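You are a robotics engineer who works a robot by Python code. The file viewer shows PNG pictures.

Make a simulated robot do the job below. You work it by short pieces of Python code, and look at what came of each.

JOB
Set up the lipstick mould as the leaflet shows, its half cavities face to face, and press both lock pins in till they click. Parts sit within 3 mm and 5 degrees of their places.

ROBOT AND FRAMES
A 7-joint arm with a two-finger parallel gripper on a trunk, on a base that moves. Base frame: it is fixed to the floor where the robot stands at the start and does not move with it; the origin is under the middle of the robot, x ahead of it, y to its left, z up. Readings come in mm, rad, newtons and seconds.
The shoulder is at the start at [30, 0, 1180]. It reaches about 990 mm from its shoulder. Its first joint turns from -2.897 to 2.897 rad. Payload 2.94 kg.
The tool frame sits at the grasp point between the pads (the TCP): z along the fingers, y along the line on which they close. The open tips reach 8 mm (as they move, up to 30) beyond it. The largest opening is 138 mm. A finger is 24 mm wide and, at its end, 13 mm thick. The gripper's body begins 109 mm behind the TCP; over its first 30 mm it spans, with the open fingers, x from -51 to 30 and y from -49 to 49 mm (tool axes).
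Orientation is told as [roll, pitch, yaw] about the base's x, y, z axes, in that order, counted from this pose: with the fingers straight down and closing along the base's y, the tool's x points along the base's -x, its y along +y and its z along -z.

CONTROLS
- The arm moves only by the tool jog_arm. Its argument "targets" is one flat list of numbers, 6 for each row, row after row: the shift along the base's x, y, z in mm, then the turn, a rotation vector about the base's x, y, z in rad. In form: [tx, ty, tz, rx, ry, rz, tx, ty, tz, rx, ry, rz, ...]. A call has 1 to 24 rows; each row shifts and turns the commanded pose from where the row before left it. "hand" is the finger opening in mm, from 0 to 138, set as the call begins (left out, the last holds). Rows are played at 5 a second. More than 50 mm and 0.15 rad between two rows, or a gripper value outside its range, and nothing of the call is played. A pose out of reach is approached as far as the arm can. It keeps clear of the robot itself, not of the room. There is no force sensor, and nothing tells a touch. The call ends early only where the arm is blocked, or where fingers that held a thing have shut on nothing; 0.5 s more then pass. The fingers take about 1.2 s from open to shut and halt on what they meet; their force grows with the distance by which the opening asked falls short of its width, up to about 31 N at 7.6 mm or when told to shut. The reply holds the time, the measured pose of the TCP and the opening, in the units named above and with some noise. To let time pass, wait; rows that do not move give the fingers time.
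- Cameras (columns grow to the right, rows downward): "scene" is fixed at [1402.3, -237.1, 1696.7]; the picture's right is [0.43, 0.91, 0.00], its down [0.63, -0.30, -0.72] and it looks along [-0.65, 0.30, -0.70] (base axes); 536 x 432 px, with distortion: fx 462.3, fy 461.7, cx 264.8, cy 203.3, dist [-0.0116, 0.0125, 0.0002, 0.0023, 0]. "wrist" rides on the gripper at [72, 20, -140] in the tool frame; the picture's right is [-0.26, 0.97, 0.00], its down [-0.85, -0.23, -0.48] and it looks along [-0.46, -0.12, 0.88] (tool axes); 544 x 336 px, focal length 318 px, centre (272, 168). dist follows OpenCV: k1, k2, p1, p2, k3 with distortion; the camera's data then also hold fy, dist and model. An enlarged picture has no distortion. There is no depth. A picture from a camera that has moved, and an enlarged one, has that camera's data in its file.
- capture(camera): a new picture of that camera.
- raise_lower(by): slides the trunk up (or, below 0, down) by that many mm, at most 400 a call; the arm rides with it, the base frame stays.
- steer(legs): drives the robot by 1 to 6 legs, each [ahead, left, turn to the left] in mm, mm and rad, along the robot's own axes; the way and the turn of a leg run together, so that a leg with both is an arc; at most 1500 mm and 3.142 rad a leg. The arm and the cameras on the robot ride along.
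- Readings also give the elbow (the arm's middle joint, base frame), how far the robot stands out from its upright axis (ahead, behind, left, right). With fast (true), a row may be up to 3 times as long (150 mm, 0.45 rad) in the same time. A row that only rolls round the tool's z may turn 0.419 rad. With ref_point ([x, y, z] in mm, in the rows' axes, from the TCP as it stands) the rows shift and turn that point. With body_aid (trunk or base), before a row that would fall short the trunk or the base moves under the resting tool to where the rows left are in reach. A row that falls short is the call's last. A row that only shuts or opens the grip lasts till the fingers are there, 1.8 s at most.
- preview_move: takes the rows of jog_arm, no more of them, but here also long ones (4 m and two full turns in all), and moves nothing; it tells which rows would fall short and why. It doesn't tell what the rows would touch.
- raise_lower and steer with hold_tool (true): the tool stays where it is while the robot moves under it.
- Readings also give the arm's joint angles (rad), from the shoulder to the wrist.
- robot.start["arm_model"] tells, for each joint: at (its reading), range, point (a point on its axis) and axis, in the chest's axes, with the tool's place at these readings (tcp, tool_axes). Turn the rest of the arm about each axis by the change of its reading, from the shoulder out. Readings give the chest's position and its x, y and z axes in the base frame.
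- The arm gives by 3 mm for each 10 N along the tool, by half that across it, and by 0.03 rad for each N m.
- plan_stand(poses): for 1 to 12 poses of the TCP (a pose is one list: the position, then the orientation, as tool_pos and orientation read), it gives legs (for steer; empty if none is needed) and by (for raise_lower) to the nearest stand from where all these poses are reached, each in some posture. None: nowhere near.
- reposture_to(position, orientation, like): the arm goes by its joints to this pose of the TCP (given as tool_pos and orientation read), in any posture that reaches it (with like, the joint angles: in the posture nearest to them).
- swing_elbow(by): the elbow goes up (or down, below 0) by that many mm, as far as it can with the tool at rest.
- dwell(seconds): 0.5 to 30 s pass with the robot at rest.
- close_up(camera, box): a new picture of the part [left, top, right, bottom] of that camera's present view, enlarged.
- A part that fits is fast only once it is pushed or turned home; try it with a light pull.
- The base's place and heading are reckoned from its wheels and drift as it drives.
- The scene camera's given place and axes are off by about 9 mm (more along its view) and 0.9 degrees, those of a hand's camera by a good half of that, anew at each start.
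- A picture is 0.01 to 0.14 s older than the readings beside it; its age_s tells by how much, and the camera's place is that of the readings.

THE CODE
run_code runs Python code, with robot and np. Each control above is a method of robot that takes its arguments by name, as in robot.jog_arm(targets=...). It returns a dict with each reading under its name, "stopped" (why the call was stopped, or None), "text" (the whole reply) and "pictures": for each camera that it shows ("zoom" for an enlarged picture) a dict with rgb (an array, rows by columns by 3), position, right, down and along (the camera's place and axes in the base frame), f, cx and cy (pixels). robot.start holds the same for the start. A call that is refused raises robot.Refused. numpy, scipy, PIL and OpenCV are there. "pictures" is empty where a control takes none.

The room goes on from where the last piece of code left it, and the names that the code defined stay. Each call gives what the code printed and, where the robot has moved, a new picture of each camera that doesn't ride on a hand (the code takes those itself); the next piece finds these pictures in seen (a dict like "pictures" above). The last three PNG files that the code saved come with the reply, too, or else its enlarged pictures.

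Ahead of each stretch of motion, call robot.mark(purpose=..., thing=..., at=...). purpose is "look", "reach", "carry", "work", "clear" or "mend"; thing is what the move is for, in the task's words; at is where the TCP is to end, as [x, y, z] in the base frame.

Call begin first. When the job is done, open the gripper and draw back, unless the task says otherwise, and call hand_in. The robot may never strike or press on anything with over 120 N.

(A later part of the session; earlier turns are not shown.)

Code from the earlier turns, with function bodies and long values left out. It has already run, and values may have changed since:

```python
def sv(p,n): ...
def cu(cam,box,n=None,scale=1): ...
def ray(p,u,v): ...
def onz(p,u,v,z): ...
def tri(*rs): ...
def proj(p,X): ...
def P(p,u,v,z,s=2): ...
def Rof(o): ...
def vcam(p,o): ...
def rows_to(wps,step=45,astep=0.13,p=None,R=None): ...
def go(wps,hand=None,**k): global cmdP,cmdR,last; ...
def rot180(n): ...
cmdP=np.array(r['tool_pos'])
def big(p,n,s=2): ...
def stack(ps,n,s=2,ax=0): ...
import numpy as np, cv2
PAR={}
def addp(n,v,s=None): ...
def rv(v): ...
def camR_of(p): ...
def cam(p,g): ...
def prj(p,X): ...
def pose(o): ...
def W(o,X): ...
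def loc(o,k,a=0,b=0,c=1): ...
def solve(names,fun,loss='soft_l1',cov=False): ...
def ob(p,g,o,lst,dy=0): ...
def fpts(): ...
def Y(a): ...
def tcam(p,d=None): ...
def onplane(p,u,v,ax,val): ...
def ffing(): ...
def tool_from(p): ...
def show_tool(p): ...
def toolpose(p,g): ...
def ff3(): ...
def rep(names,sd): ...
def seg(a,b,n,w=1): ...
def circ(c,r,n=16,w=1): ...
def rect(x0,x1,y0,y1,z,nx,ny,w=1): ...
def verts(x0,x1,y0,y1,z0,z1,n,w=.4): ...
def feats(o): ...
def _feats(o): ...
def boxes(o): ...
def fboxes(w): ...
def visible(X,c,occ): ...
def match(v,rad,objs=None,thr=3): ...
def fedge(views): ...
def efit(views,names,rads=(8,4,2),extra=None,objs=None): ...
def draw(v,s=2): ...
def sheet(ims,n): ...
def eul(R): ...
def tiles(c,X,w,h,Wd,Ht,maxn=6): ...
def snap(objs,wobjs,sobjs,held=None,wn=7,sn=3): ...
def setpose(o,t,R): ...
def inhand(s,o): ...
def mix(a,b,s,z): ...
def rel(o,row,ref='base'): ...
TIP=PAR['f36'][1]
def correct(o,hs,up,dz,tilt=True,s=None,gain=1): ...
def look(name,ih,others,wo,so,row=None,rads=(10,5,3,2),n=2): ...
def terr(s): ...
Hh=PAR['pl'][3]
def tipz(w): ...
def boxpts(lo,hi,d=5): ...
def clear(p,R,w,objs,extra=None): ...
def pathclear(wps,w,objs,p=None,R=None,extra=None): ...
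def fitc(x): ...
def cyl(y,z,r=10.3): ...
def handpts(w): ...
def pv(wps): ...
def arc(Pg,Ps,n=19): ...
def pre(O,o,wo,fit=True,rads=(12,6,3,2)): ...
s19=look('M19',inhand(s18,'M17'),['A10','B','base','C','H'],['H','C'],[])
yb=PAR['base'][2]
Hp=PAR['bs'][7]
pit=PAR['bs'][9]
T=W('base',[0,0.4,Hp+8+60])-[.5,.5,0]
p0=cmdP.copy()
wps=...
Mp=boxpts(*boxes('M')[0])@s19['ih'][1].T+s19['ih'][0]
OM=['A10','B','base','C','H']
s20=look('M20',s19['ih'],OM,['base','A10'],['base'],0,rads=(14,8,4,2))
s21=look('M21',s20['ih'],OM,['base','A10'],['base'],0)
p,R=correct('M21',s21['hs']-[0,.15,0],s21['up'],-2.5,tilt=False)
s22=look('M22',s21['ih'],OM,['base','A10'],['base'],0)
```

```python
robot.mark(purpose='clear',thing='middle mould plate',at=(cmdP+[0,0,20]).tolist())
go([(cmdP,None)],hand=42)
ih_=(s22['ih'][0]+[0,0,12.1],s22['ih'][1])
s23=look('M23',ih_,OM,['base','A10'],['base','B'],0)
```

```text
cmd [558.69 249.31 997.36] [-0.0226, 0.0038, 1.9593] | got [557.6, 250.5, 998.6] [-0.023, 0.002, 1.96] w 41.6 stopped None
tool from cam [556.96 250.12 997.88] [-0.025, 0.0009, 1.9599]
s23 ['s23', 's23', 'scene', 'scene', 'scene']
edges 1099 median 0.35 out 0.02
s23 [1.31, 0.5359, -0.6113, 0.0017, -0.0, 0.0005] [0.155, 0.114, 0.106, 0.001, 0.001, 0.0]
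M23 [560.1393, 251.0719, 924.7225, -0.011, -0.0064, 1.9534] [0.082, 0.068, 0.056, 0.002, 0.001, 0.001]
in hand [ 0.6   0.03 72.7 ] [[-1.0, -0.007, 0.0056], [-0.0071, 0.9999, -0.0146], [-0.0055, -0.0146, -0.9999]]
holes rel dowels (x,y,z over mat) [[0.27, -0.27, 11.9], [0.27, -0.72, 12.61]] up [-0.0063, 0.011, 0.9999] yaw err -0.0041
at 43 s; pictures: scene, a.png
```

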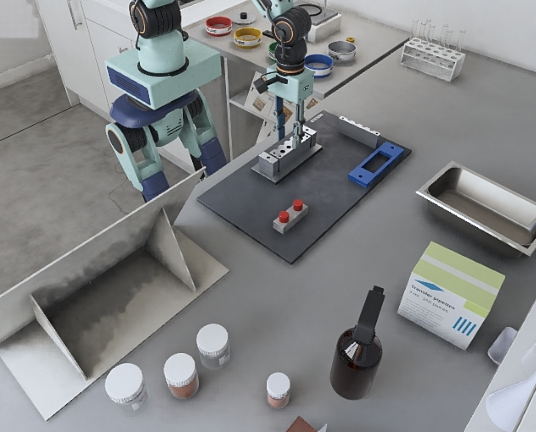

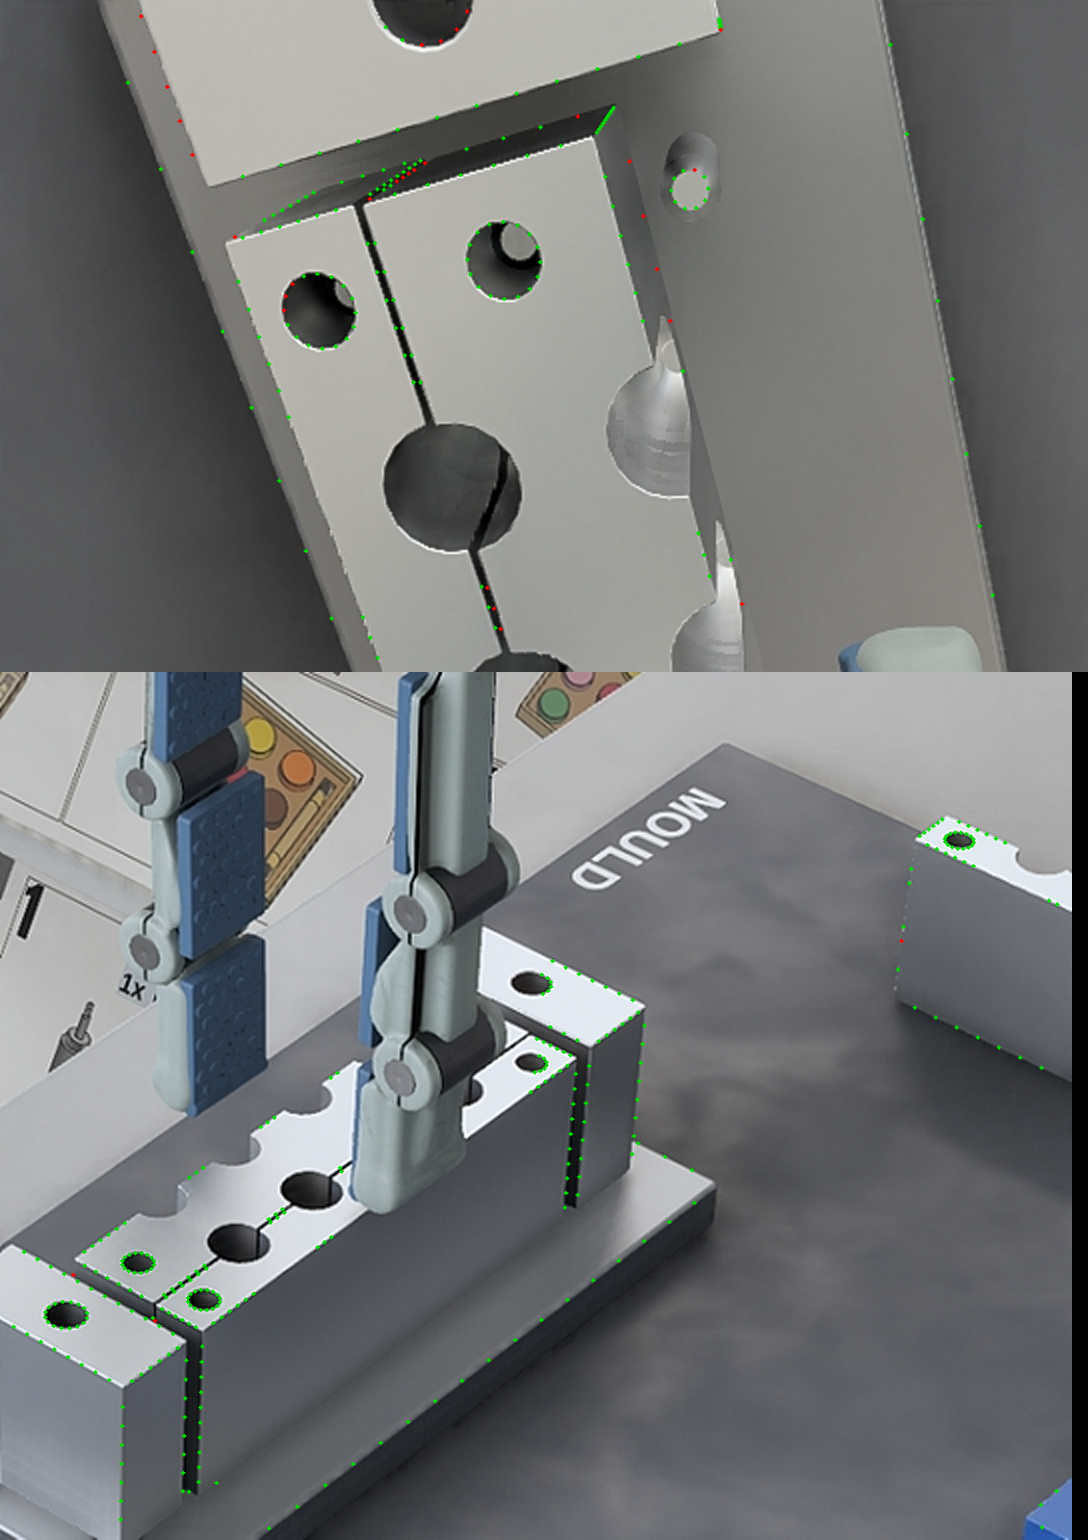

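```python
T=W('B',[0,0,Hh+TIP+22]);p0=cmdP.copy()
robot.mark(purpose='reach',thing='second outer mould plate',at=(T-[0,0,32]).tolist())
wps=[(mix(p0,T,0.02,1018),Y(1.93),22),(mix(p0,T,.15,1030),Y(1.72)),(mix(p0,T,.96,1022),Y(.43)),(T,Y(.385),10)]
pathclear(wps,42,OM+['M23']);pv(wps);go(wps)
addp('B24',PAR['B'].copy(),[5,5,.1])
O=['A10','M23','B24','base','C','H']
s24=pre(O,'B24',['base','C'])
```

```text
{'mat': 63.2, 'A10': 7.9, 'B': 26.4, 'base': 32.2, 'C': 81.5, 'H': 150.4, 'M23': 11.9}
every row is in reach
cmd [ 561.56  470.   1005.24] [0.0, 0.0, 0.385] | got [560.2, 469.9, 1005.9] [-0.002, -0.001, 0.389] w 41.6 stopped None
tool from cam [ 560.19  469.12 1004.74] [-0.0033, -0.0024, 0.3892]
s24 ['s24', 's24', 's24', 'scene']
edges 369 median 0.38 out 0.01
s24 [3.0746, 0.3803, 0.3865, 0.0016, -0.0021, -0.0013] [0.161, 0.162, 0.134, 0.001, 0.001, 0.001]
B24 [561.4517, 470.0242, 0.3853] [0.039, 0.036, 0.001]
tool-cmd [ 2.02 -0.38  0.06] [-0.0005, -0.0056, 0.0029]
[-0.0026, -0.005, 0.3879] obj yaw 0.38527242741761103 tip in obj [ 1.95 -1.24 66.54]
at 47 s; pictures: scene, a.png
```

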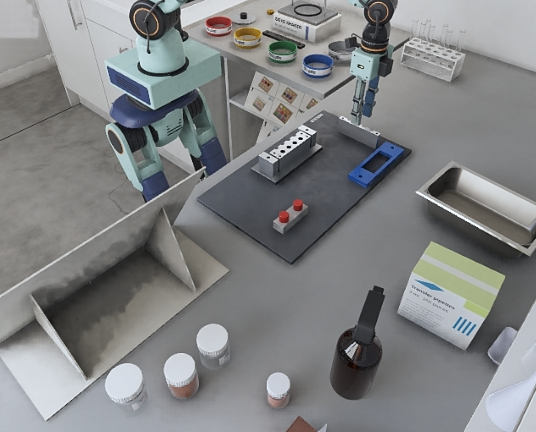

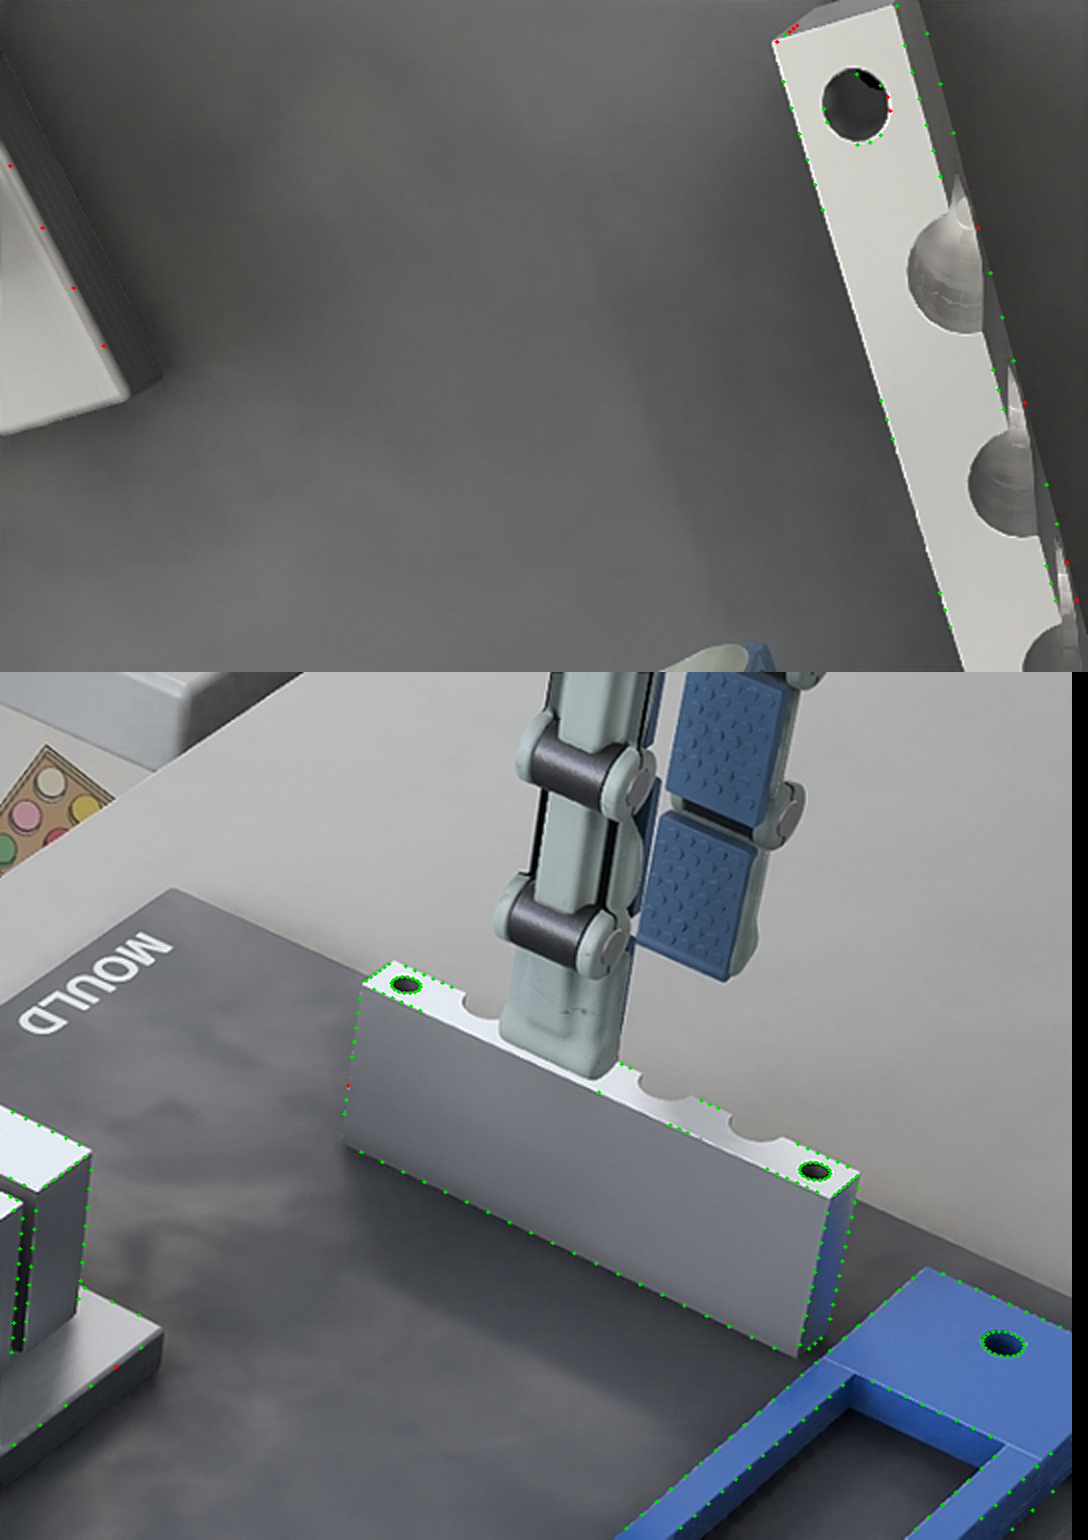

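```python
def refit(s,o,rads=(20,14,10,6,3,2)):
    nm=[s['g'],o];sd=efit(s['v'],nm,rads);rep(nm,sd)
    t,R=toolpose(s['w'],s['g']);s['tipw']=t+R@[0,0,TIP];s['tip']=(s['tipw']-pose(o)[0])@pose(o)[1];print(eul(R),s['tip'])
refit(s24,'B24')
goal=W('B24',[0,0,Hh-10.3]);p=cmdP+goal-s24['tipw']
go([(p,Y(.385),7)])
s25=pre(O,'B24',['base','C'],rads=(20,14,10,6,3,2))
```

```text
edges 408 median 0.39 out 0.0
s24 [3.7682, 0.696, 0.1091, 0.0001, -0.0011, 0.0001] [0.135, 0.152, 0.121, 0.001, 0.001, 0.0]
B24 [561.4829, 470.0169, 0.3866] [0.038, 0.036, 0.001]
[-0.0036, -0.0035, 0.3893] [ 2.45 -1.25 66.17]
cmd [558.81 470.23 973.25] [0.0, 0.0, 0.385] | got [557.4, 470.5, 973.3] [-0.002, 0.0, 0.391] w 41.6 stopped None
tool from cam [557.43 470.55 971.65] [-0.0034, -0.0012, 0.3895]
s25 ['s25', 's25', 's25', 'scene']
edges 322 median 0.41 out 0.0
s25 [2.198, -0.1817, 2.4665, 0.0008, -0.0013, -0.0008] [0.221, 0.167, 0.256, 0.001, 0.001, 0.001]
B24 [561.4491, 470.0026, 0.3849] [0.041, 0.039, 0.001]
tool-cmd [1.01 0.19 0.98] [-0.0019, -0.0037, 0.0036]
[-0.0032, -0.0027, 0.3886] obj yaw 0.384877517588433 tip in obj [-1.28  0.92 35.47]
at 48 s; pictures: scene, a.png
```

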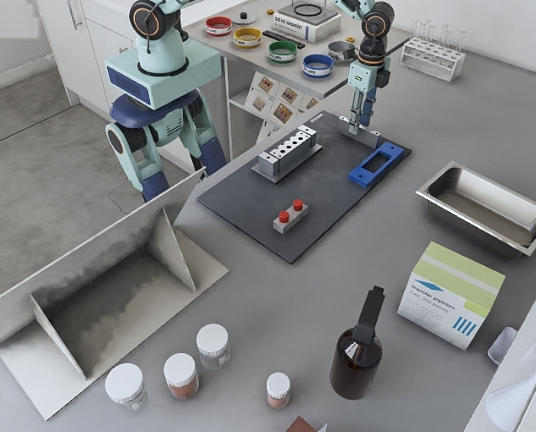

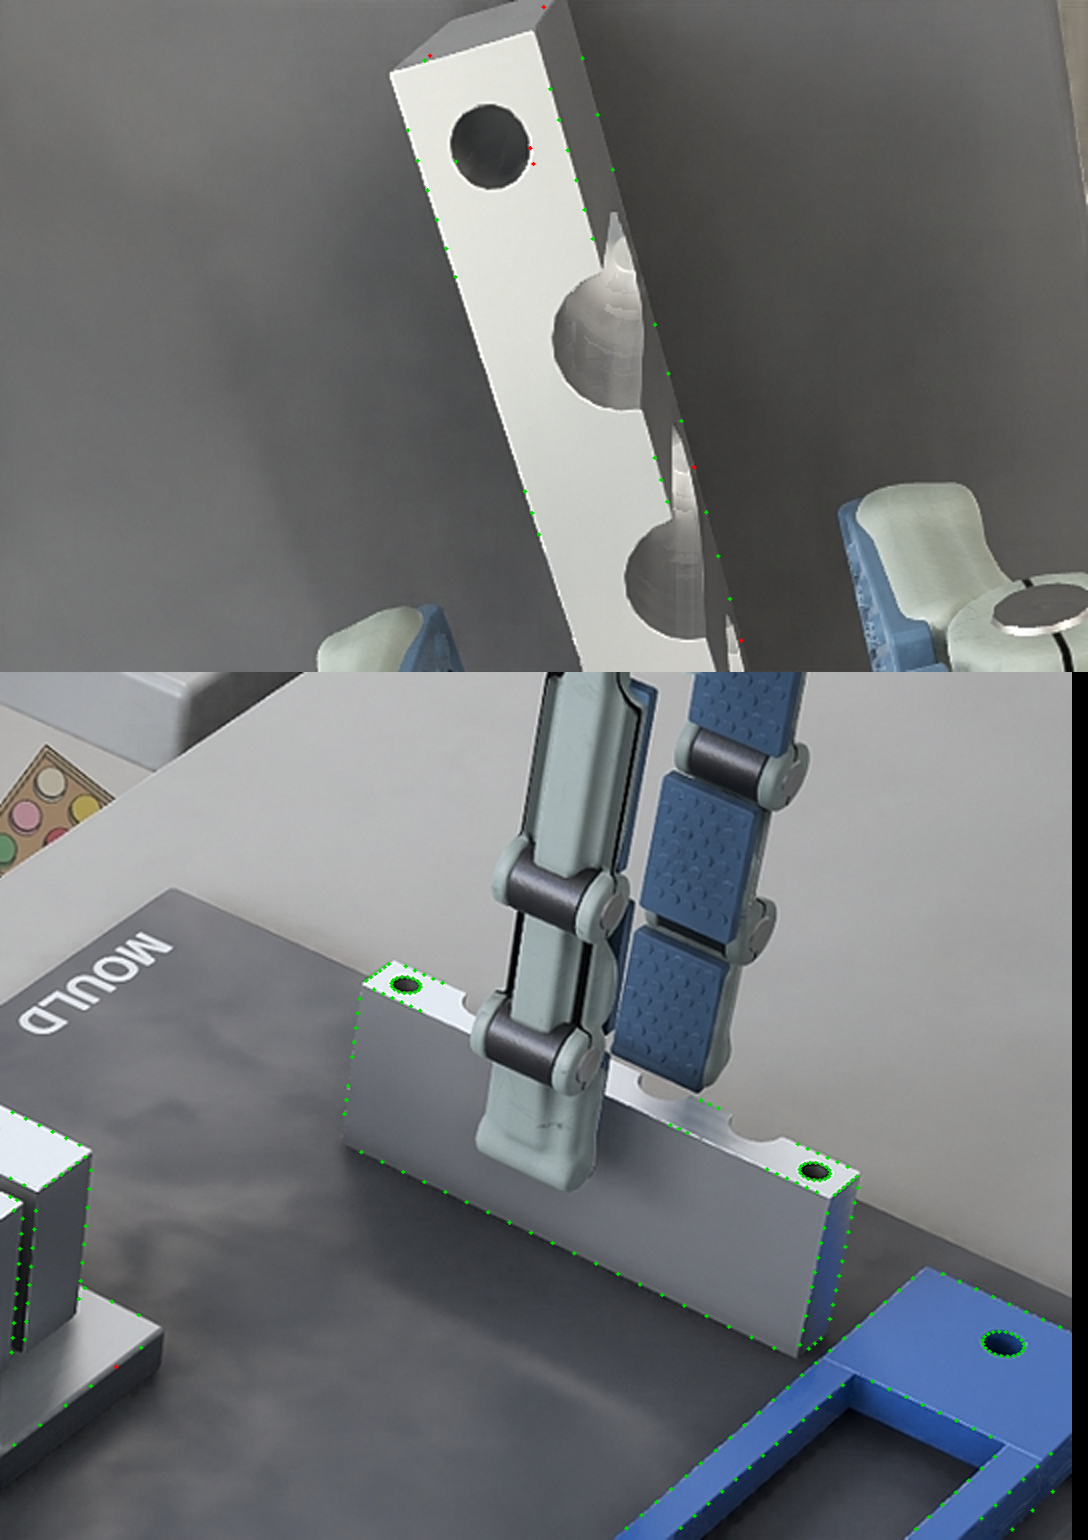

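```python
import io,contextlib
def score(views):
    sc=0
    for v in views:
        match(v,2);c=cam(v['p'],v['g'])
        for o,I,q,n,w in v['m']:
            e=((prj(c,W(o,feats(o)[I,:3]))-q)*n).sum(1);sc+=(w*np.exp(-.5*(e/.6)**2)).sum()
    return sc
def multi(s,objs,held=False):
    g=s['g'];b0={n:PAR[n].copy() for n in [g]+objs};res=[]
    for d in [(0,0,0),(2,0,0),(-2,0,0),(0,2,0),(0,-2,0),(0,0,2),(0,0,-2),(1.5,.5,-1.5),(-1.5,-.5,1.5)]:
        for n in b0:PAR[n]=b0[n].copy()
        PAR[g][:3]+=d
        if held:PAR[objs[0]][:3]+=d
        with contextlib.redirect_stdout(io.StringIO()):efit(s['v'],[g]+objs,(7,4,2))
        res.append((score(s['v']),{n:PAR[n].copy() for n in b0}))
    print([round(x[0]) for x in res]);PAR.update(max(res,key=lambda x:x[0])[1])
    for v in s['v']:match(v,2)
multi(s25,['B24']);refit(s25,'B24',(2,));terr(s25)
sheet([draw(v) for v in s25['v'][:3]],'a.png')
```

```text
[524, 524, 463, 524, 429, 524, 524, 524, 466]
edges 364 median 0.31 out 0.0
s25 [3.6908, 0.2386, 1.1578, 0.0001, -0.0008, -0.0002] [0.134, 0.15, 0.216, 0.001, 0.001, 0.001]
B24 [561.4543, 469.9961, 0.3856] [0.04, 0.039, 0.001]
[-0.0037, -0.0019, 0.3892] [ 0.15  0.71 34.11]
tool-cmd [ 2.43  0.55 -0.38] [-0.0027, -0.0032, 0.0042]
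at 48 s; pictures: none, as the robot has not moved
```

```python
def look(name,ih,others,wo,so,row=None,n=2,e0=None):
    O=[name]+others
    s=snap(O,[name]+wo,[name]+so,held=(name,ih))
    if e0 is not None:
        d=cmdP+e0-toolpose(s['w'],s['g'])[0];PAR[s['g']][:3]+=d;PAR[name][:3]+=d
    multi(s,[name],True)
    sd=efit(s['v'],[s['g'],name],(2,));rep([s['g'],name],sd);s['e']=terr(s)
    s['ih']=inhand(s,name);print('in hand',s['ih'][0],s['ih'][1].round(4).tolist())
    if row is not None: s['hs'],s['up']=rel(name,row)
    sc=[v for v in s['v'] if v['g']=='scene']
    wv_=max([v for v in s['v'] if v['g']!='scene'],key=lambda v:sum(len(m[1]) for m in v['m'] if m[0]==name))
    sheet([draw(wv_,n),draw(sc[0],n)],'a.png')
    return s
e_=terr(s25)
go([(cmdP+(goal-s25['tipw'])*[.6,.6,0],None)],hand=0)
OB=['A10','M23','base','C','H']
s26=look('B26',inhand(s25,'B24'),OB,['base','C'],[],e0=e_,n=1)
```

```text
tool-cmd [ 2.43  0.55 -0.38] [-0.0027, -0.0032, 0.0042]
cmd [558.91 469.81 973.25] [0.0, 0.0, 0.385] | got [557.3, 470.9, 973.5] [-0.002, 0.0, 0.391] w 12.9 stopped None
tool from cam [557.45 470.76 973.71] [-0.0033, -0.0006, 0.3911]
s26 ['s26', 's26', 's26', 'scene']
[588, 588, 588, 588, 588, 588, 395, 397, 588]
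edges 403 median 0.37 out 0.0
s26 [3.8296, -0.1479, -0.3978, 0.0009, 0.0002, -0.001] [0.183, 0.193, 0.205, 0.001, 0.001, 0.0]
B26 [561.3829, 470.0403, 912.6249, -0.016, 0.0011, 0.3823] [0.114, 0.116, 0.094, 0.002, 0.001, 0.001]
tool-cmd [2.35 0.84 0.06] [-0.002, -0.0017, 0.0051]
in hand [ 0.17 -0.46 60.69] [[-1.0, -0.0078, -0.002], [-0.0078, 0.9999, 0.0135], [0.0019, 0.0136, -0.9999]]
at 49 s; pictures: scene, a.png
```

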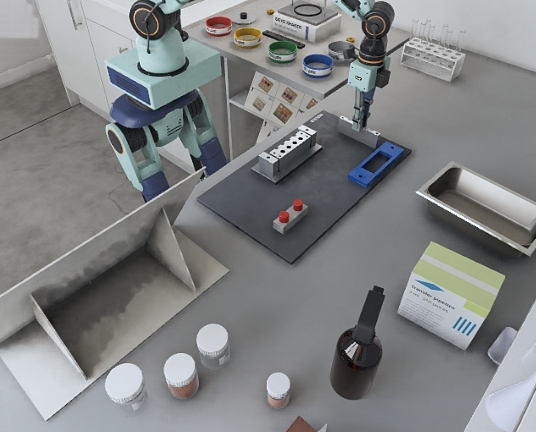

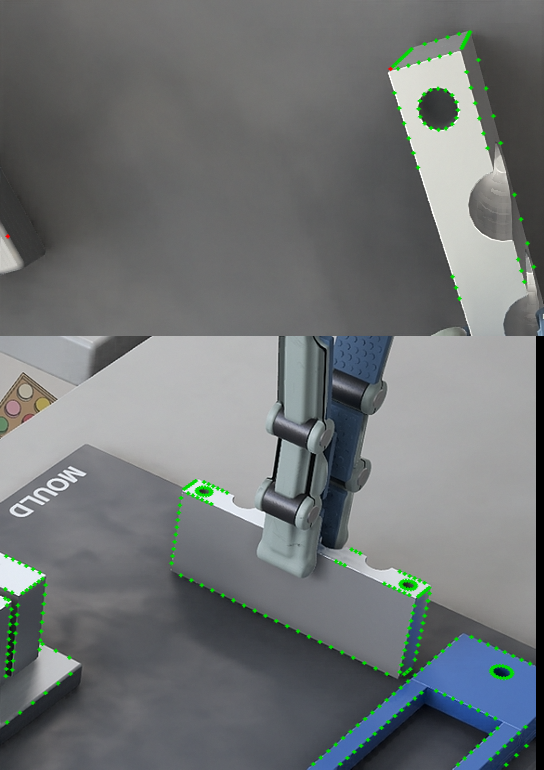

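```python
Rt_=rv([0,0,yb-np.pi])@s26['ih'][1].T
T=W('base',[0,pit+.7,Hp+8])-Rt_@s26['ih'][0]-[.8,.8,0];p0=cmdP.copy();print(eul(Rt_))
robot.mark(purpose='carry',thing='second outer mould plate',at=[float(T[0]),float(T[1]),997.])
wps=[(mix(p0,T,0,1003),None,15.1),(mix(p0,T,.04,1034),Y(.29)),(mix(p0,T,.17,1055),Y(.05)),(mix(p0,T,.98,1055),rv([0,0,.03])@Rt_),(T,Rt_,9.5)]
Mp=boxpts(*boxes('B')[0])@s26['ih'][1].T+s26['ih'][0];pathclear(wps,13,OB,extra=Mp);pv(wps)
r=go(wps)
s27=look('B27',s26['ih'],OB,['base','A10','M23'],['base'],1,e0=[.8,.8,0])
```

```text
[0.0135, -0.002, -1.1762]
{'mat': 5.8, 'A10': 25.6, 'M23': 7.7, 'base': 9.2, 'C': 14.6, 'H': 157.5}
every row is in reach
cmd [ 541.65  242.72 1037.54] [0.0135, -0.002, -1.1762] | got [540.1, 243.7, 1038.5] [0.012, 0.0, -1.173] w 12.9 stopped None
tool from cam [ 540.6   243.57 1036.41] [0.0126, -0.0008, -1.172]
s27 ['s27', 's27', 'scene', 'scene']
[1459, 1470, 1461, 1458, 1288, 1461, 1458, 1352, 1448]
edges 1016 median 0.49 out 0.02
s27 [1.4669, 0.7336, 0.0828, 0.0012, -0.0001, -0.0008] [0.167, 0.153, 0.159, 0.001, 0.001, 0.0]
B27 [542.276, 244.735, 976.6012, -0.0023, 0.0005, -1.1805] [0.076, 0.057, 0.055, 0.002, 0.001, 0.001]
tool-cmd [ 0.37  1.75 -1.14] [0.002, 0.0012, 0.0033]
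in hand [ 0.12 -0.44 59.8 ] [[-1.0, -0.0076, -0.0002], [-0.0076, 0.9999, 0.0155], [0.0001, 0.0155, -0.9999]]
holes rel dowels (x,y,z over mat) [[1.14, 0.56, 64.11], [1.14, 0.95, 64.16]] up [-0.0005, -0.0023, 1.0] yaw err 0.0035
at 53 s; pictures: scene, a.png
```

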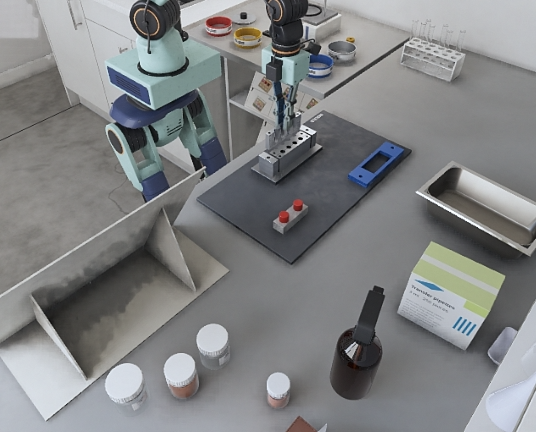

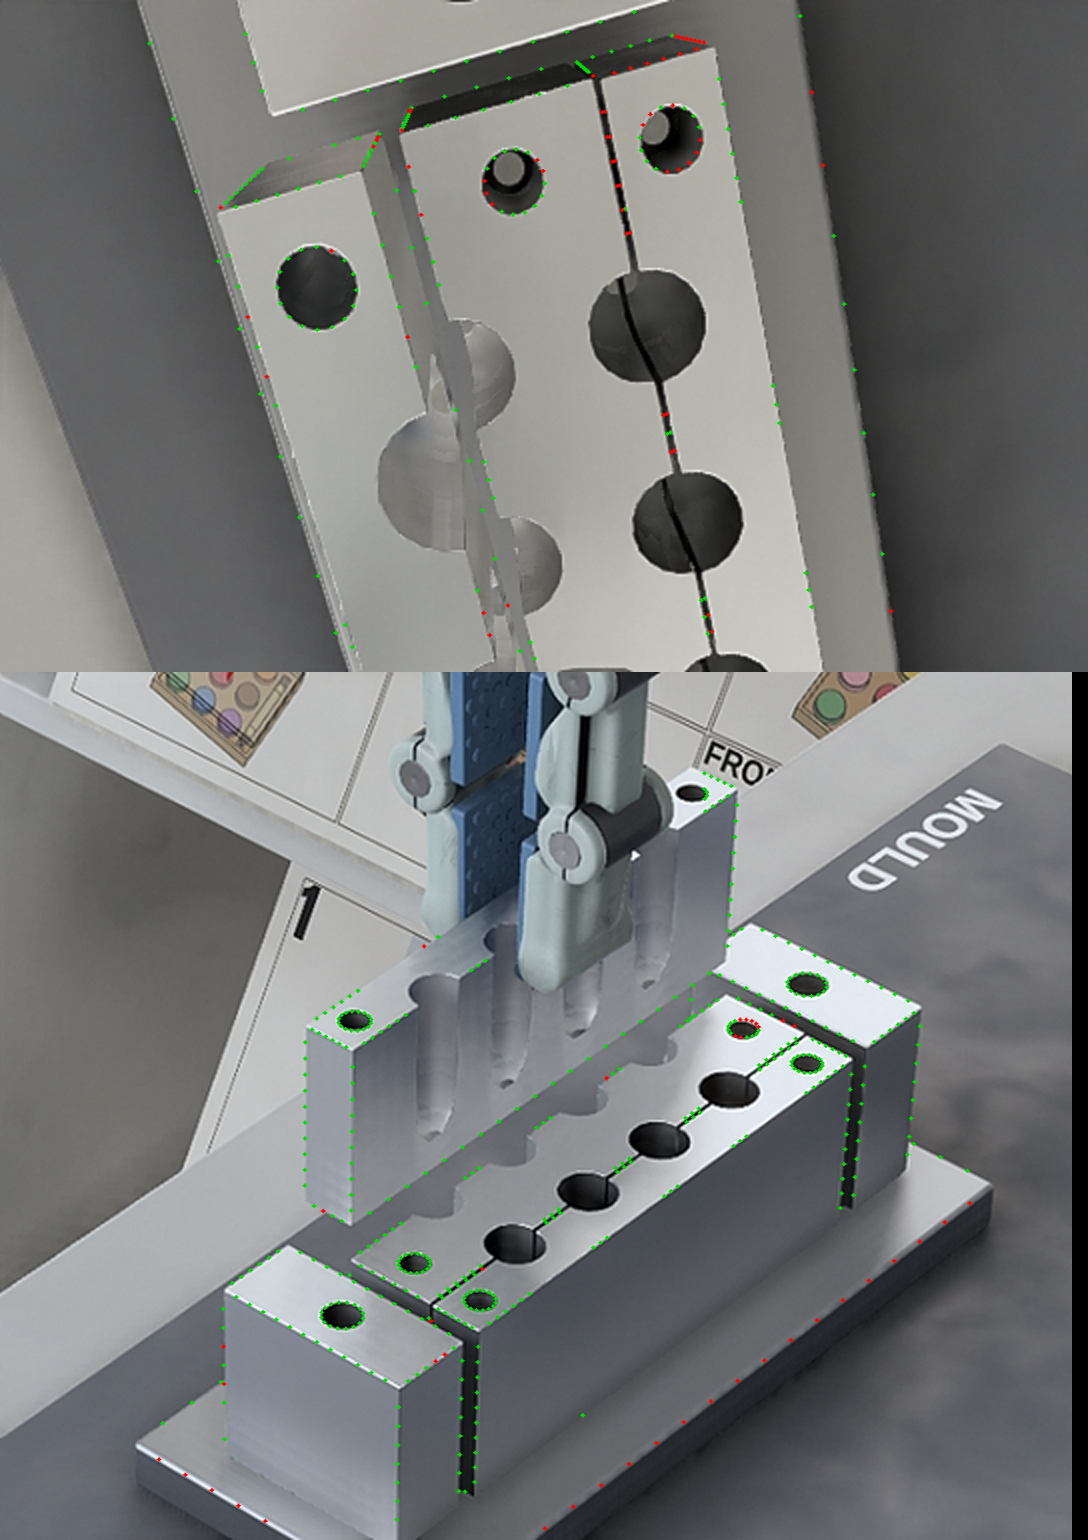

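```python
for o,y_ in (('M23',0),('A10',-pit)):
    addp(o,np.r_[W('base',[0,y_,11.85]),0,0,yb],[1,1,.15,.002,.001,.02])
nm=[s23['g'],s27['g'],'B27','M23','A10']
sd=efit(s23['v']+s27['v'],nm,(7,4,3,2,2));rep(nm,sd)
rel('M23',0);rel('A10',-1);s27['hs'],s27['up']=rel('B27',1);s27['ih']=inhand(s27,'B27');print(s27['ih'][0]);e_=terr(s27)
sheet([draw(s27['v'][0])],'a.png')
```

```text
edges 2116 median 0.37 out 0.0
s23 [1.454, 0.8213, -0.0809, -0.0004, 0.0001, -0.0009] [0.151, 0.115, 0.107, 0.001, 0.001, 0.0]
s27 [1.5089, 1.1069, 1.0943, -0.0007, 0.0001, -0.0006] [0.169, 0.152, 0.168, 0.001, 0.001, 0.0]
B27 [542.2756, 244.7065, 976.6039, -0.0017, 0.0005, -1.1799] [0.077, 0.059, 0.057, 0.002, 0.001, 0.001]
M23 [559.9926, 250.6586, 924.5111, -0.0047, -0.0011, 1.9568] [0.054, 0.034, 0.028, 0.001, 0.0, 0.0]
A10 [576.6519, 257.1111, 924.4438, 0.0007, -0.0011, 1.9575] [0.06, 0.028, 0.026, 0.001, 0.0, 0.0]
holes rel dowels (x,y,z over mat) [[-0.05, -0.16, 11.98], [-0.06, -0.25, 12.11]] up [-0.0011, 0.0047, 1.0] yaw err -0.0008
holes rel dowels (x,y,z over mat) [[-0.36, -0.38, 11.92], [-0.36, -0.39, 12.04]] up [-0.0011, -0.0007, 1.0] yaw err -0.0001
holes rel dowels (x,y,z over mat) [[1.12, 0.54, 64.11], [1.12, 0.99, 64.16]] up [-0.0005, -0.0017, 1.0] yaw err 0.0041
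[ 0.11 -0.49 60.95]
tool-cmd [0.4  1.86 0.01] [0.0001, 0.0014, 0.0035]
at 53 s; pictures: a.png
```

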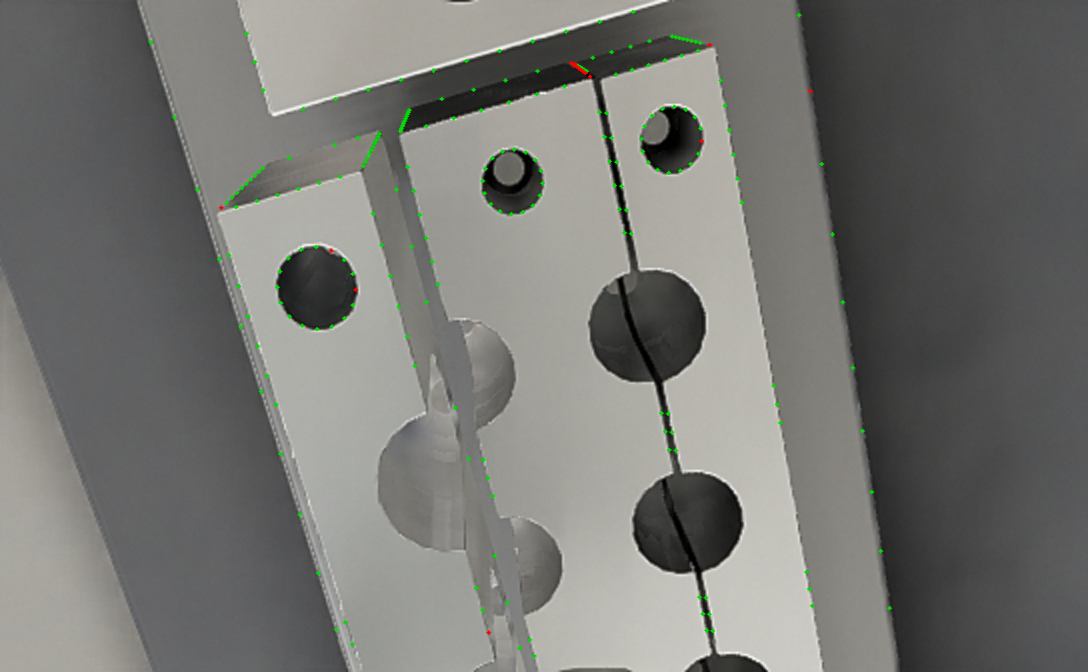

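```python
p,R=correct('B27',s27['hs']-[.2,.7,0],s27['up'],-4,tilt=False,gain=.9)
go([(p,R,4.5),(p+[0,0,-15.5],None,4)])
s28=look('B28',s27['ih'],OB,['base','A10','M23'],['base'],1,e0=e_,n=1)
```

```text
cmd [ 542.01  241.98 1018.04] [0.0135, -0.002, -1.1799] | got [542.0, 242.0, 1019.5] [0.01, -0.002, -1.178] w 12.9 stopped None
tool from cam [ 541.2   242.08 1018.21] [0.0099, -0.0014, -1.1772]
s28 ['s28', 's28', 'scene']
[1196, 1196, 1072, 1004, 1196, 1196, 1196, 1197, 1196]
edges 707 median 0.35 out 0.0
s28 [1.5258, 1.0021, 0.9943, 0.0003, -0.0005, -0.0009] [0.158, 0.146, 0.136, 0.001, 0.001, 0.0]
B28 [542.8927, 243.1589, 958.0773, -0.0025, -0.0003, -1.1856] [0.094, 0.061, 0.051, 0.002, 0.001, 0.001]
tool-cmd [0.72 1.13 1.15] [-0.0006, 0.0031, 0.0018]
in hand [ 0.06 -0.46 61.11] [[-1.0, -0.0075, -0.001], [-0.0075, 0.9999, 0.0129], [0.0009, 0.0129, -0.9999]]
holes rel dowels (x,y,z over mat) [[-0.55, 0.86, 45.63], [-0.55, 0.69, 45.59]] up [0.0003, -0.0025, 1.0] yaw err -0.0016
at 54 s; pictures: scene, a.png
```

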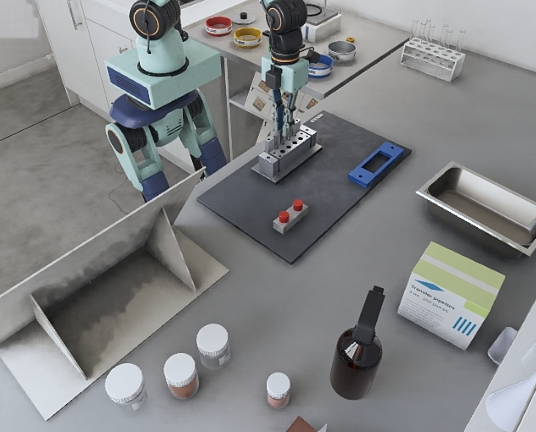

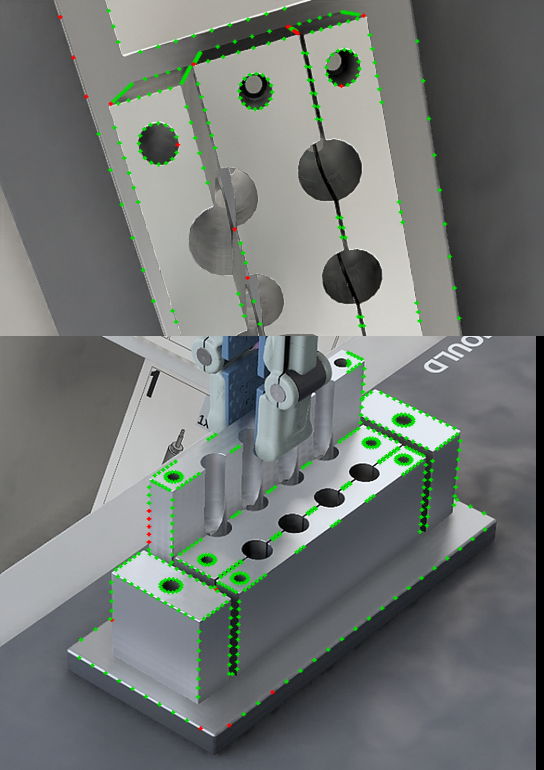

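```python
p,R=correct('B28',s28['hs']-[0,.15,0],s28['up'],-3,tilt=False)
go([(p,R,2),(p+[0,0,-6],None,3.1),(p+[0,0,-19.6],None,4.6)])
s29=look('B29',s28['ih'],OB,['base','A10','M23'],['base'],1,e0=s28['e'],n=1)
```

```text
cmd [542.38 242.72 995.44] [0.0135, -0.002, -1.1783] | got [542.2, 242.9, 996.1] [0.015, -0.002, -1.174] w 12.9 stopped None
tool from cam [541.85 242.77 995.78] [0.0136, -0.0047, -1.176]
s29 ['s29', 's29', 'scene']
[1105, 974, 1108, 1103, 950, 1105, 1104, 1093, 1108]
edges 664 median 0.42 out 0.0
s29 [0.5645, 1.1611, 0.2177, 0.0011, -0.0005, 0.0006] [0.145, 0.134, 0.121, 0.001, 0.001, 0.0]
B29 [543.2984, 244.2656, 934.9135, 0.0096, -0.0019, -1.1839] [0.153, 0.085, 0.049, 0.004, 0.001, 0.001]
tool-cmd [0.14 1.36 0.48] [-0.0014, -0.0016, 0.003]
in hand [ 0.11 -0.1  61.02] [[-1.0, -0.0086, -0.0019], [-0.0086, 1.0, 0.0049], [0.0019, 0.0049, -1.0]]
holes rel dowels (x,y,z over mat) [[0.32, -0.02, 22.55], [0.32, -0.01, 22.34]] up [0.0019, 0.0096, 1.0] yaw err 0.0001
at 56 s; pictures: scene, a.png
```

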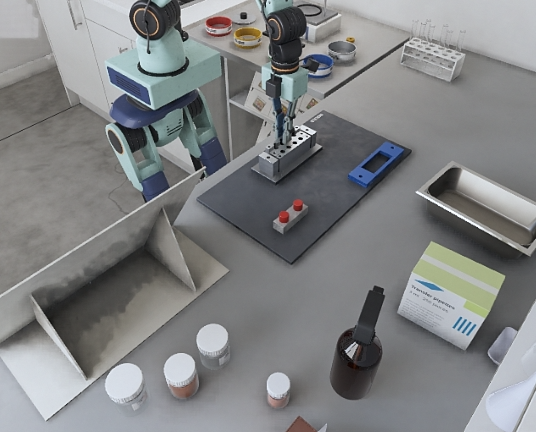

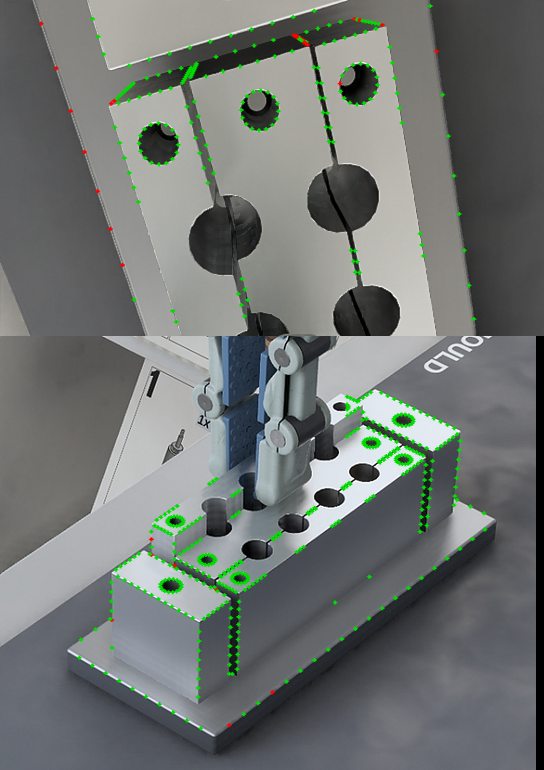

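```python
robot.mark(purpose='clear',thing='second outer mould plate',at=(cmdP+[0,0,20]).tolist())
go([(cmdP+[0,0,.8],None)],hand=26)
addp('B30',np.r_[W('base',[0,pit,11.9]),0,0,yb-np.pi],[2,2,3,.01,.02,.02])
O=['B30']+OB
s30=snap(O,['B30','base','M23','A10'],['B30','base'])
PAR[s30['g']][:3]+=cmdP+s29['e']-toolpose(s30['w'],s30['g'])[0]
multi(s30,['B30']);rel('B30',1);terr(s30)
sheet([draw(s30['v'][0]),draw(s30['v'][-1])],'a.png')
```

```text
cmd [542.38 242.72 996.24] [0.0135, -0.002, -1.1783] | got [541.1, 242.9, 996.4] [0.015, -0.002, -1.174] w 26.7 stopped None
tool from cam [540.73 242.81 995.92] [0.0156, -0.0029, -1.1757]
s30 ['s30', 's30', 'scene']
[1082, 824, 1072, 893, 883, 1082, 1083, 831, 1072]
holes rel dowels (x,y,z over mat) [[0.09, 0.01, 12.05], [0.09, -0.1, 11.94]] up [0.001, 0.0017, 1.0] yaw err -0.001
tool-cmd [-0.68  0.82  0.03] [0.0001, -0.0027, 0.0024]
at 57 s; pictures: scene, a.png
```

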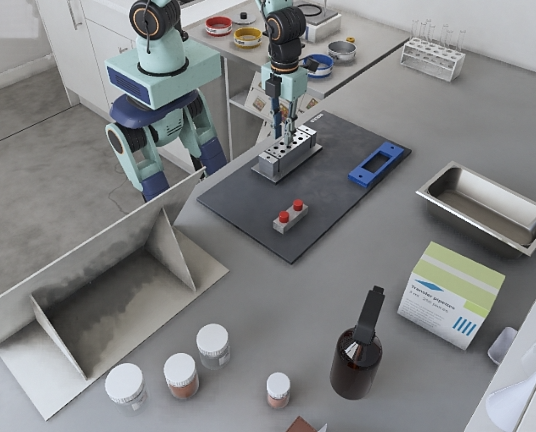

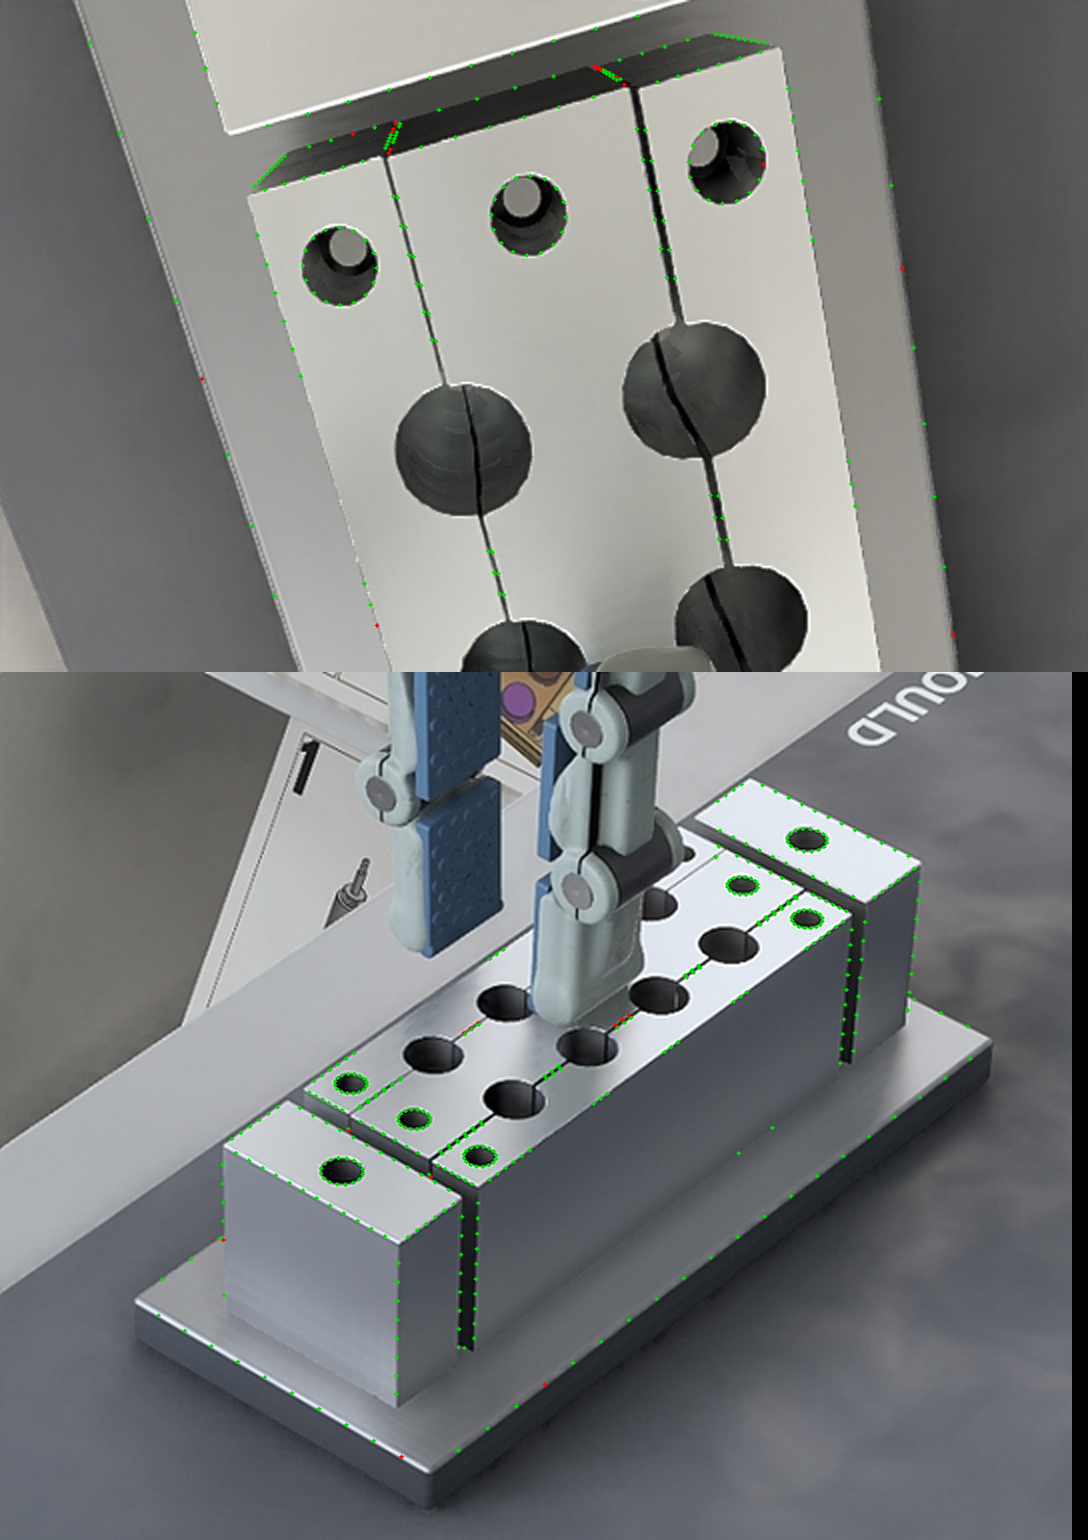

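```python
Hc=PAR['co'][2];yc=PAR['C'][2]-np.pi
T=W('C',[0,0,Hc+20+TIP])-[1.5,.5,0];p0=cmdP.copy()
OC=['A10','M23','B30','base','H']
robot.mark(purpose='reach',thing='blue top frame of the mould',at=(T-[0,0,32]).tolist())
wps=[(mix(p0,T,0.02,1020),None,25),(mix(p0,T,.15,1030),Y(yc)),(mix(p0,T,.55,1026),None,40),(mix(p0,T,.95,992),None,40),(T,None,12)]
pathclear(wps,84,OC+['C']);pv(wps+[(T-[0,0,32],None)]);r=go(wps,hand=84);print(r['text'])
addp('C31',PAR['C'].copy(),[5,5,.1])
def pre(O,o,wo,e0=None,n=2):
    s=snap(O,[o]+wo,[o])
    if e0 is not None: PAR[s['g']][:3]+=cmdP+e0-toolpose(s['w'],s['g'])[0]
    multi(s,[o]);refit(s,o,(2,));s['e']=terr(s)
    sheet([draw(s['v'][0],n),draw([v for v in s['v'] if v['g']=='scene'][0],n)],'a.png');return s
s31=pre(['C31']+OC,'C31',['base','H'],[1.5,.5,0])
```

```text
{'mat': 38.5, 'A10': 10.3, 'M23': 16.5, 'B30': 36.7, 'base': 35.5, 'H': 148.9, 'C': 27.1}
every row is in reach
cmd [680.7  446.41 973.25] [0.0, 0.0, -1.1787] | got [680.5, 446.6, 975.1] [-0.005, 0.002, -1.177] w 84.0 stopped None
t: 59.2
tool_pos: [680.5, 446.6, 975.1]
orientation: [-0.005, 0.002, -1.177]
width: 84.0
joint angles: [-0.382, 1.063, -0.358, 0.876, 0.332, 1.251, 1.665]
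elbow: [382.5, 277.0, 1324.5]
joints allow a turn about the tool's z of: [1.396, -5.061]
trunk travel left (down, up): [-400.0, 53.0]
robot x, y, heading: [114.9, 42.6, 0.393]
stands out: [744.0, 283.0, 283.0, 283.0]
chest position: [112.7, 42.2, 1179.0]
chest axes: [[0.9232, 0.3844, 0.0002], [-0.3844, 0.9232, 0.0001], [-0.0001, -0.0002, 1.0]]
tool from cam [679.73 447.28 973.24] [-0.0039, 0.0019, -1.1758]
s31 ['s31', 's31', 's31', 's31', 'scene']
[518, 518, 313, 420, 518, 518, 417, 416, 365]
edges 384 median 0.32 out 0.01
s31 [4.3497, -1.721, 0.1362, -0.0008, 0.0003, -0.0023] [0.131, 0.131, 0.117, 0.001, 0.001, 0.0]
C31 [682.2099, 446.9012, 1.9629] [0.031, 0.038, 0.0]
[-0.0045, 0.0012, -1.1781] [-1.97 -0.85 34.68]
tool-cmd [ 3.18 -0.99  0.19] [-0.0006, 0.0046, 0.0006]
at 59 s; pictures: scene, a.png
```

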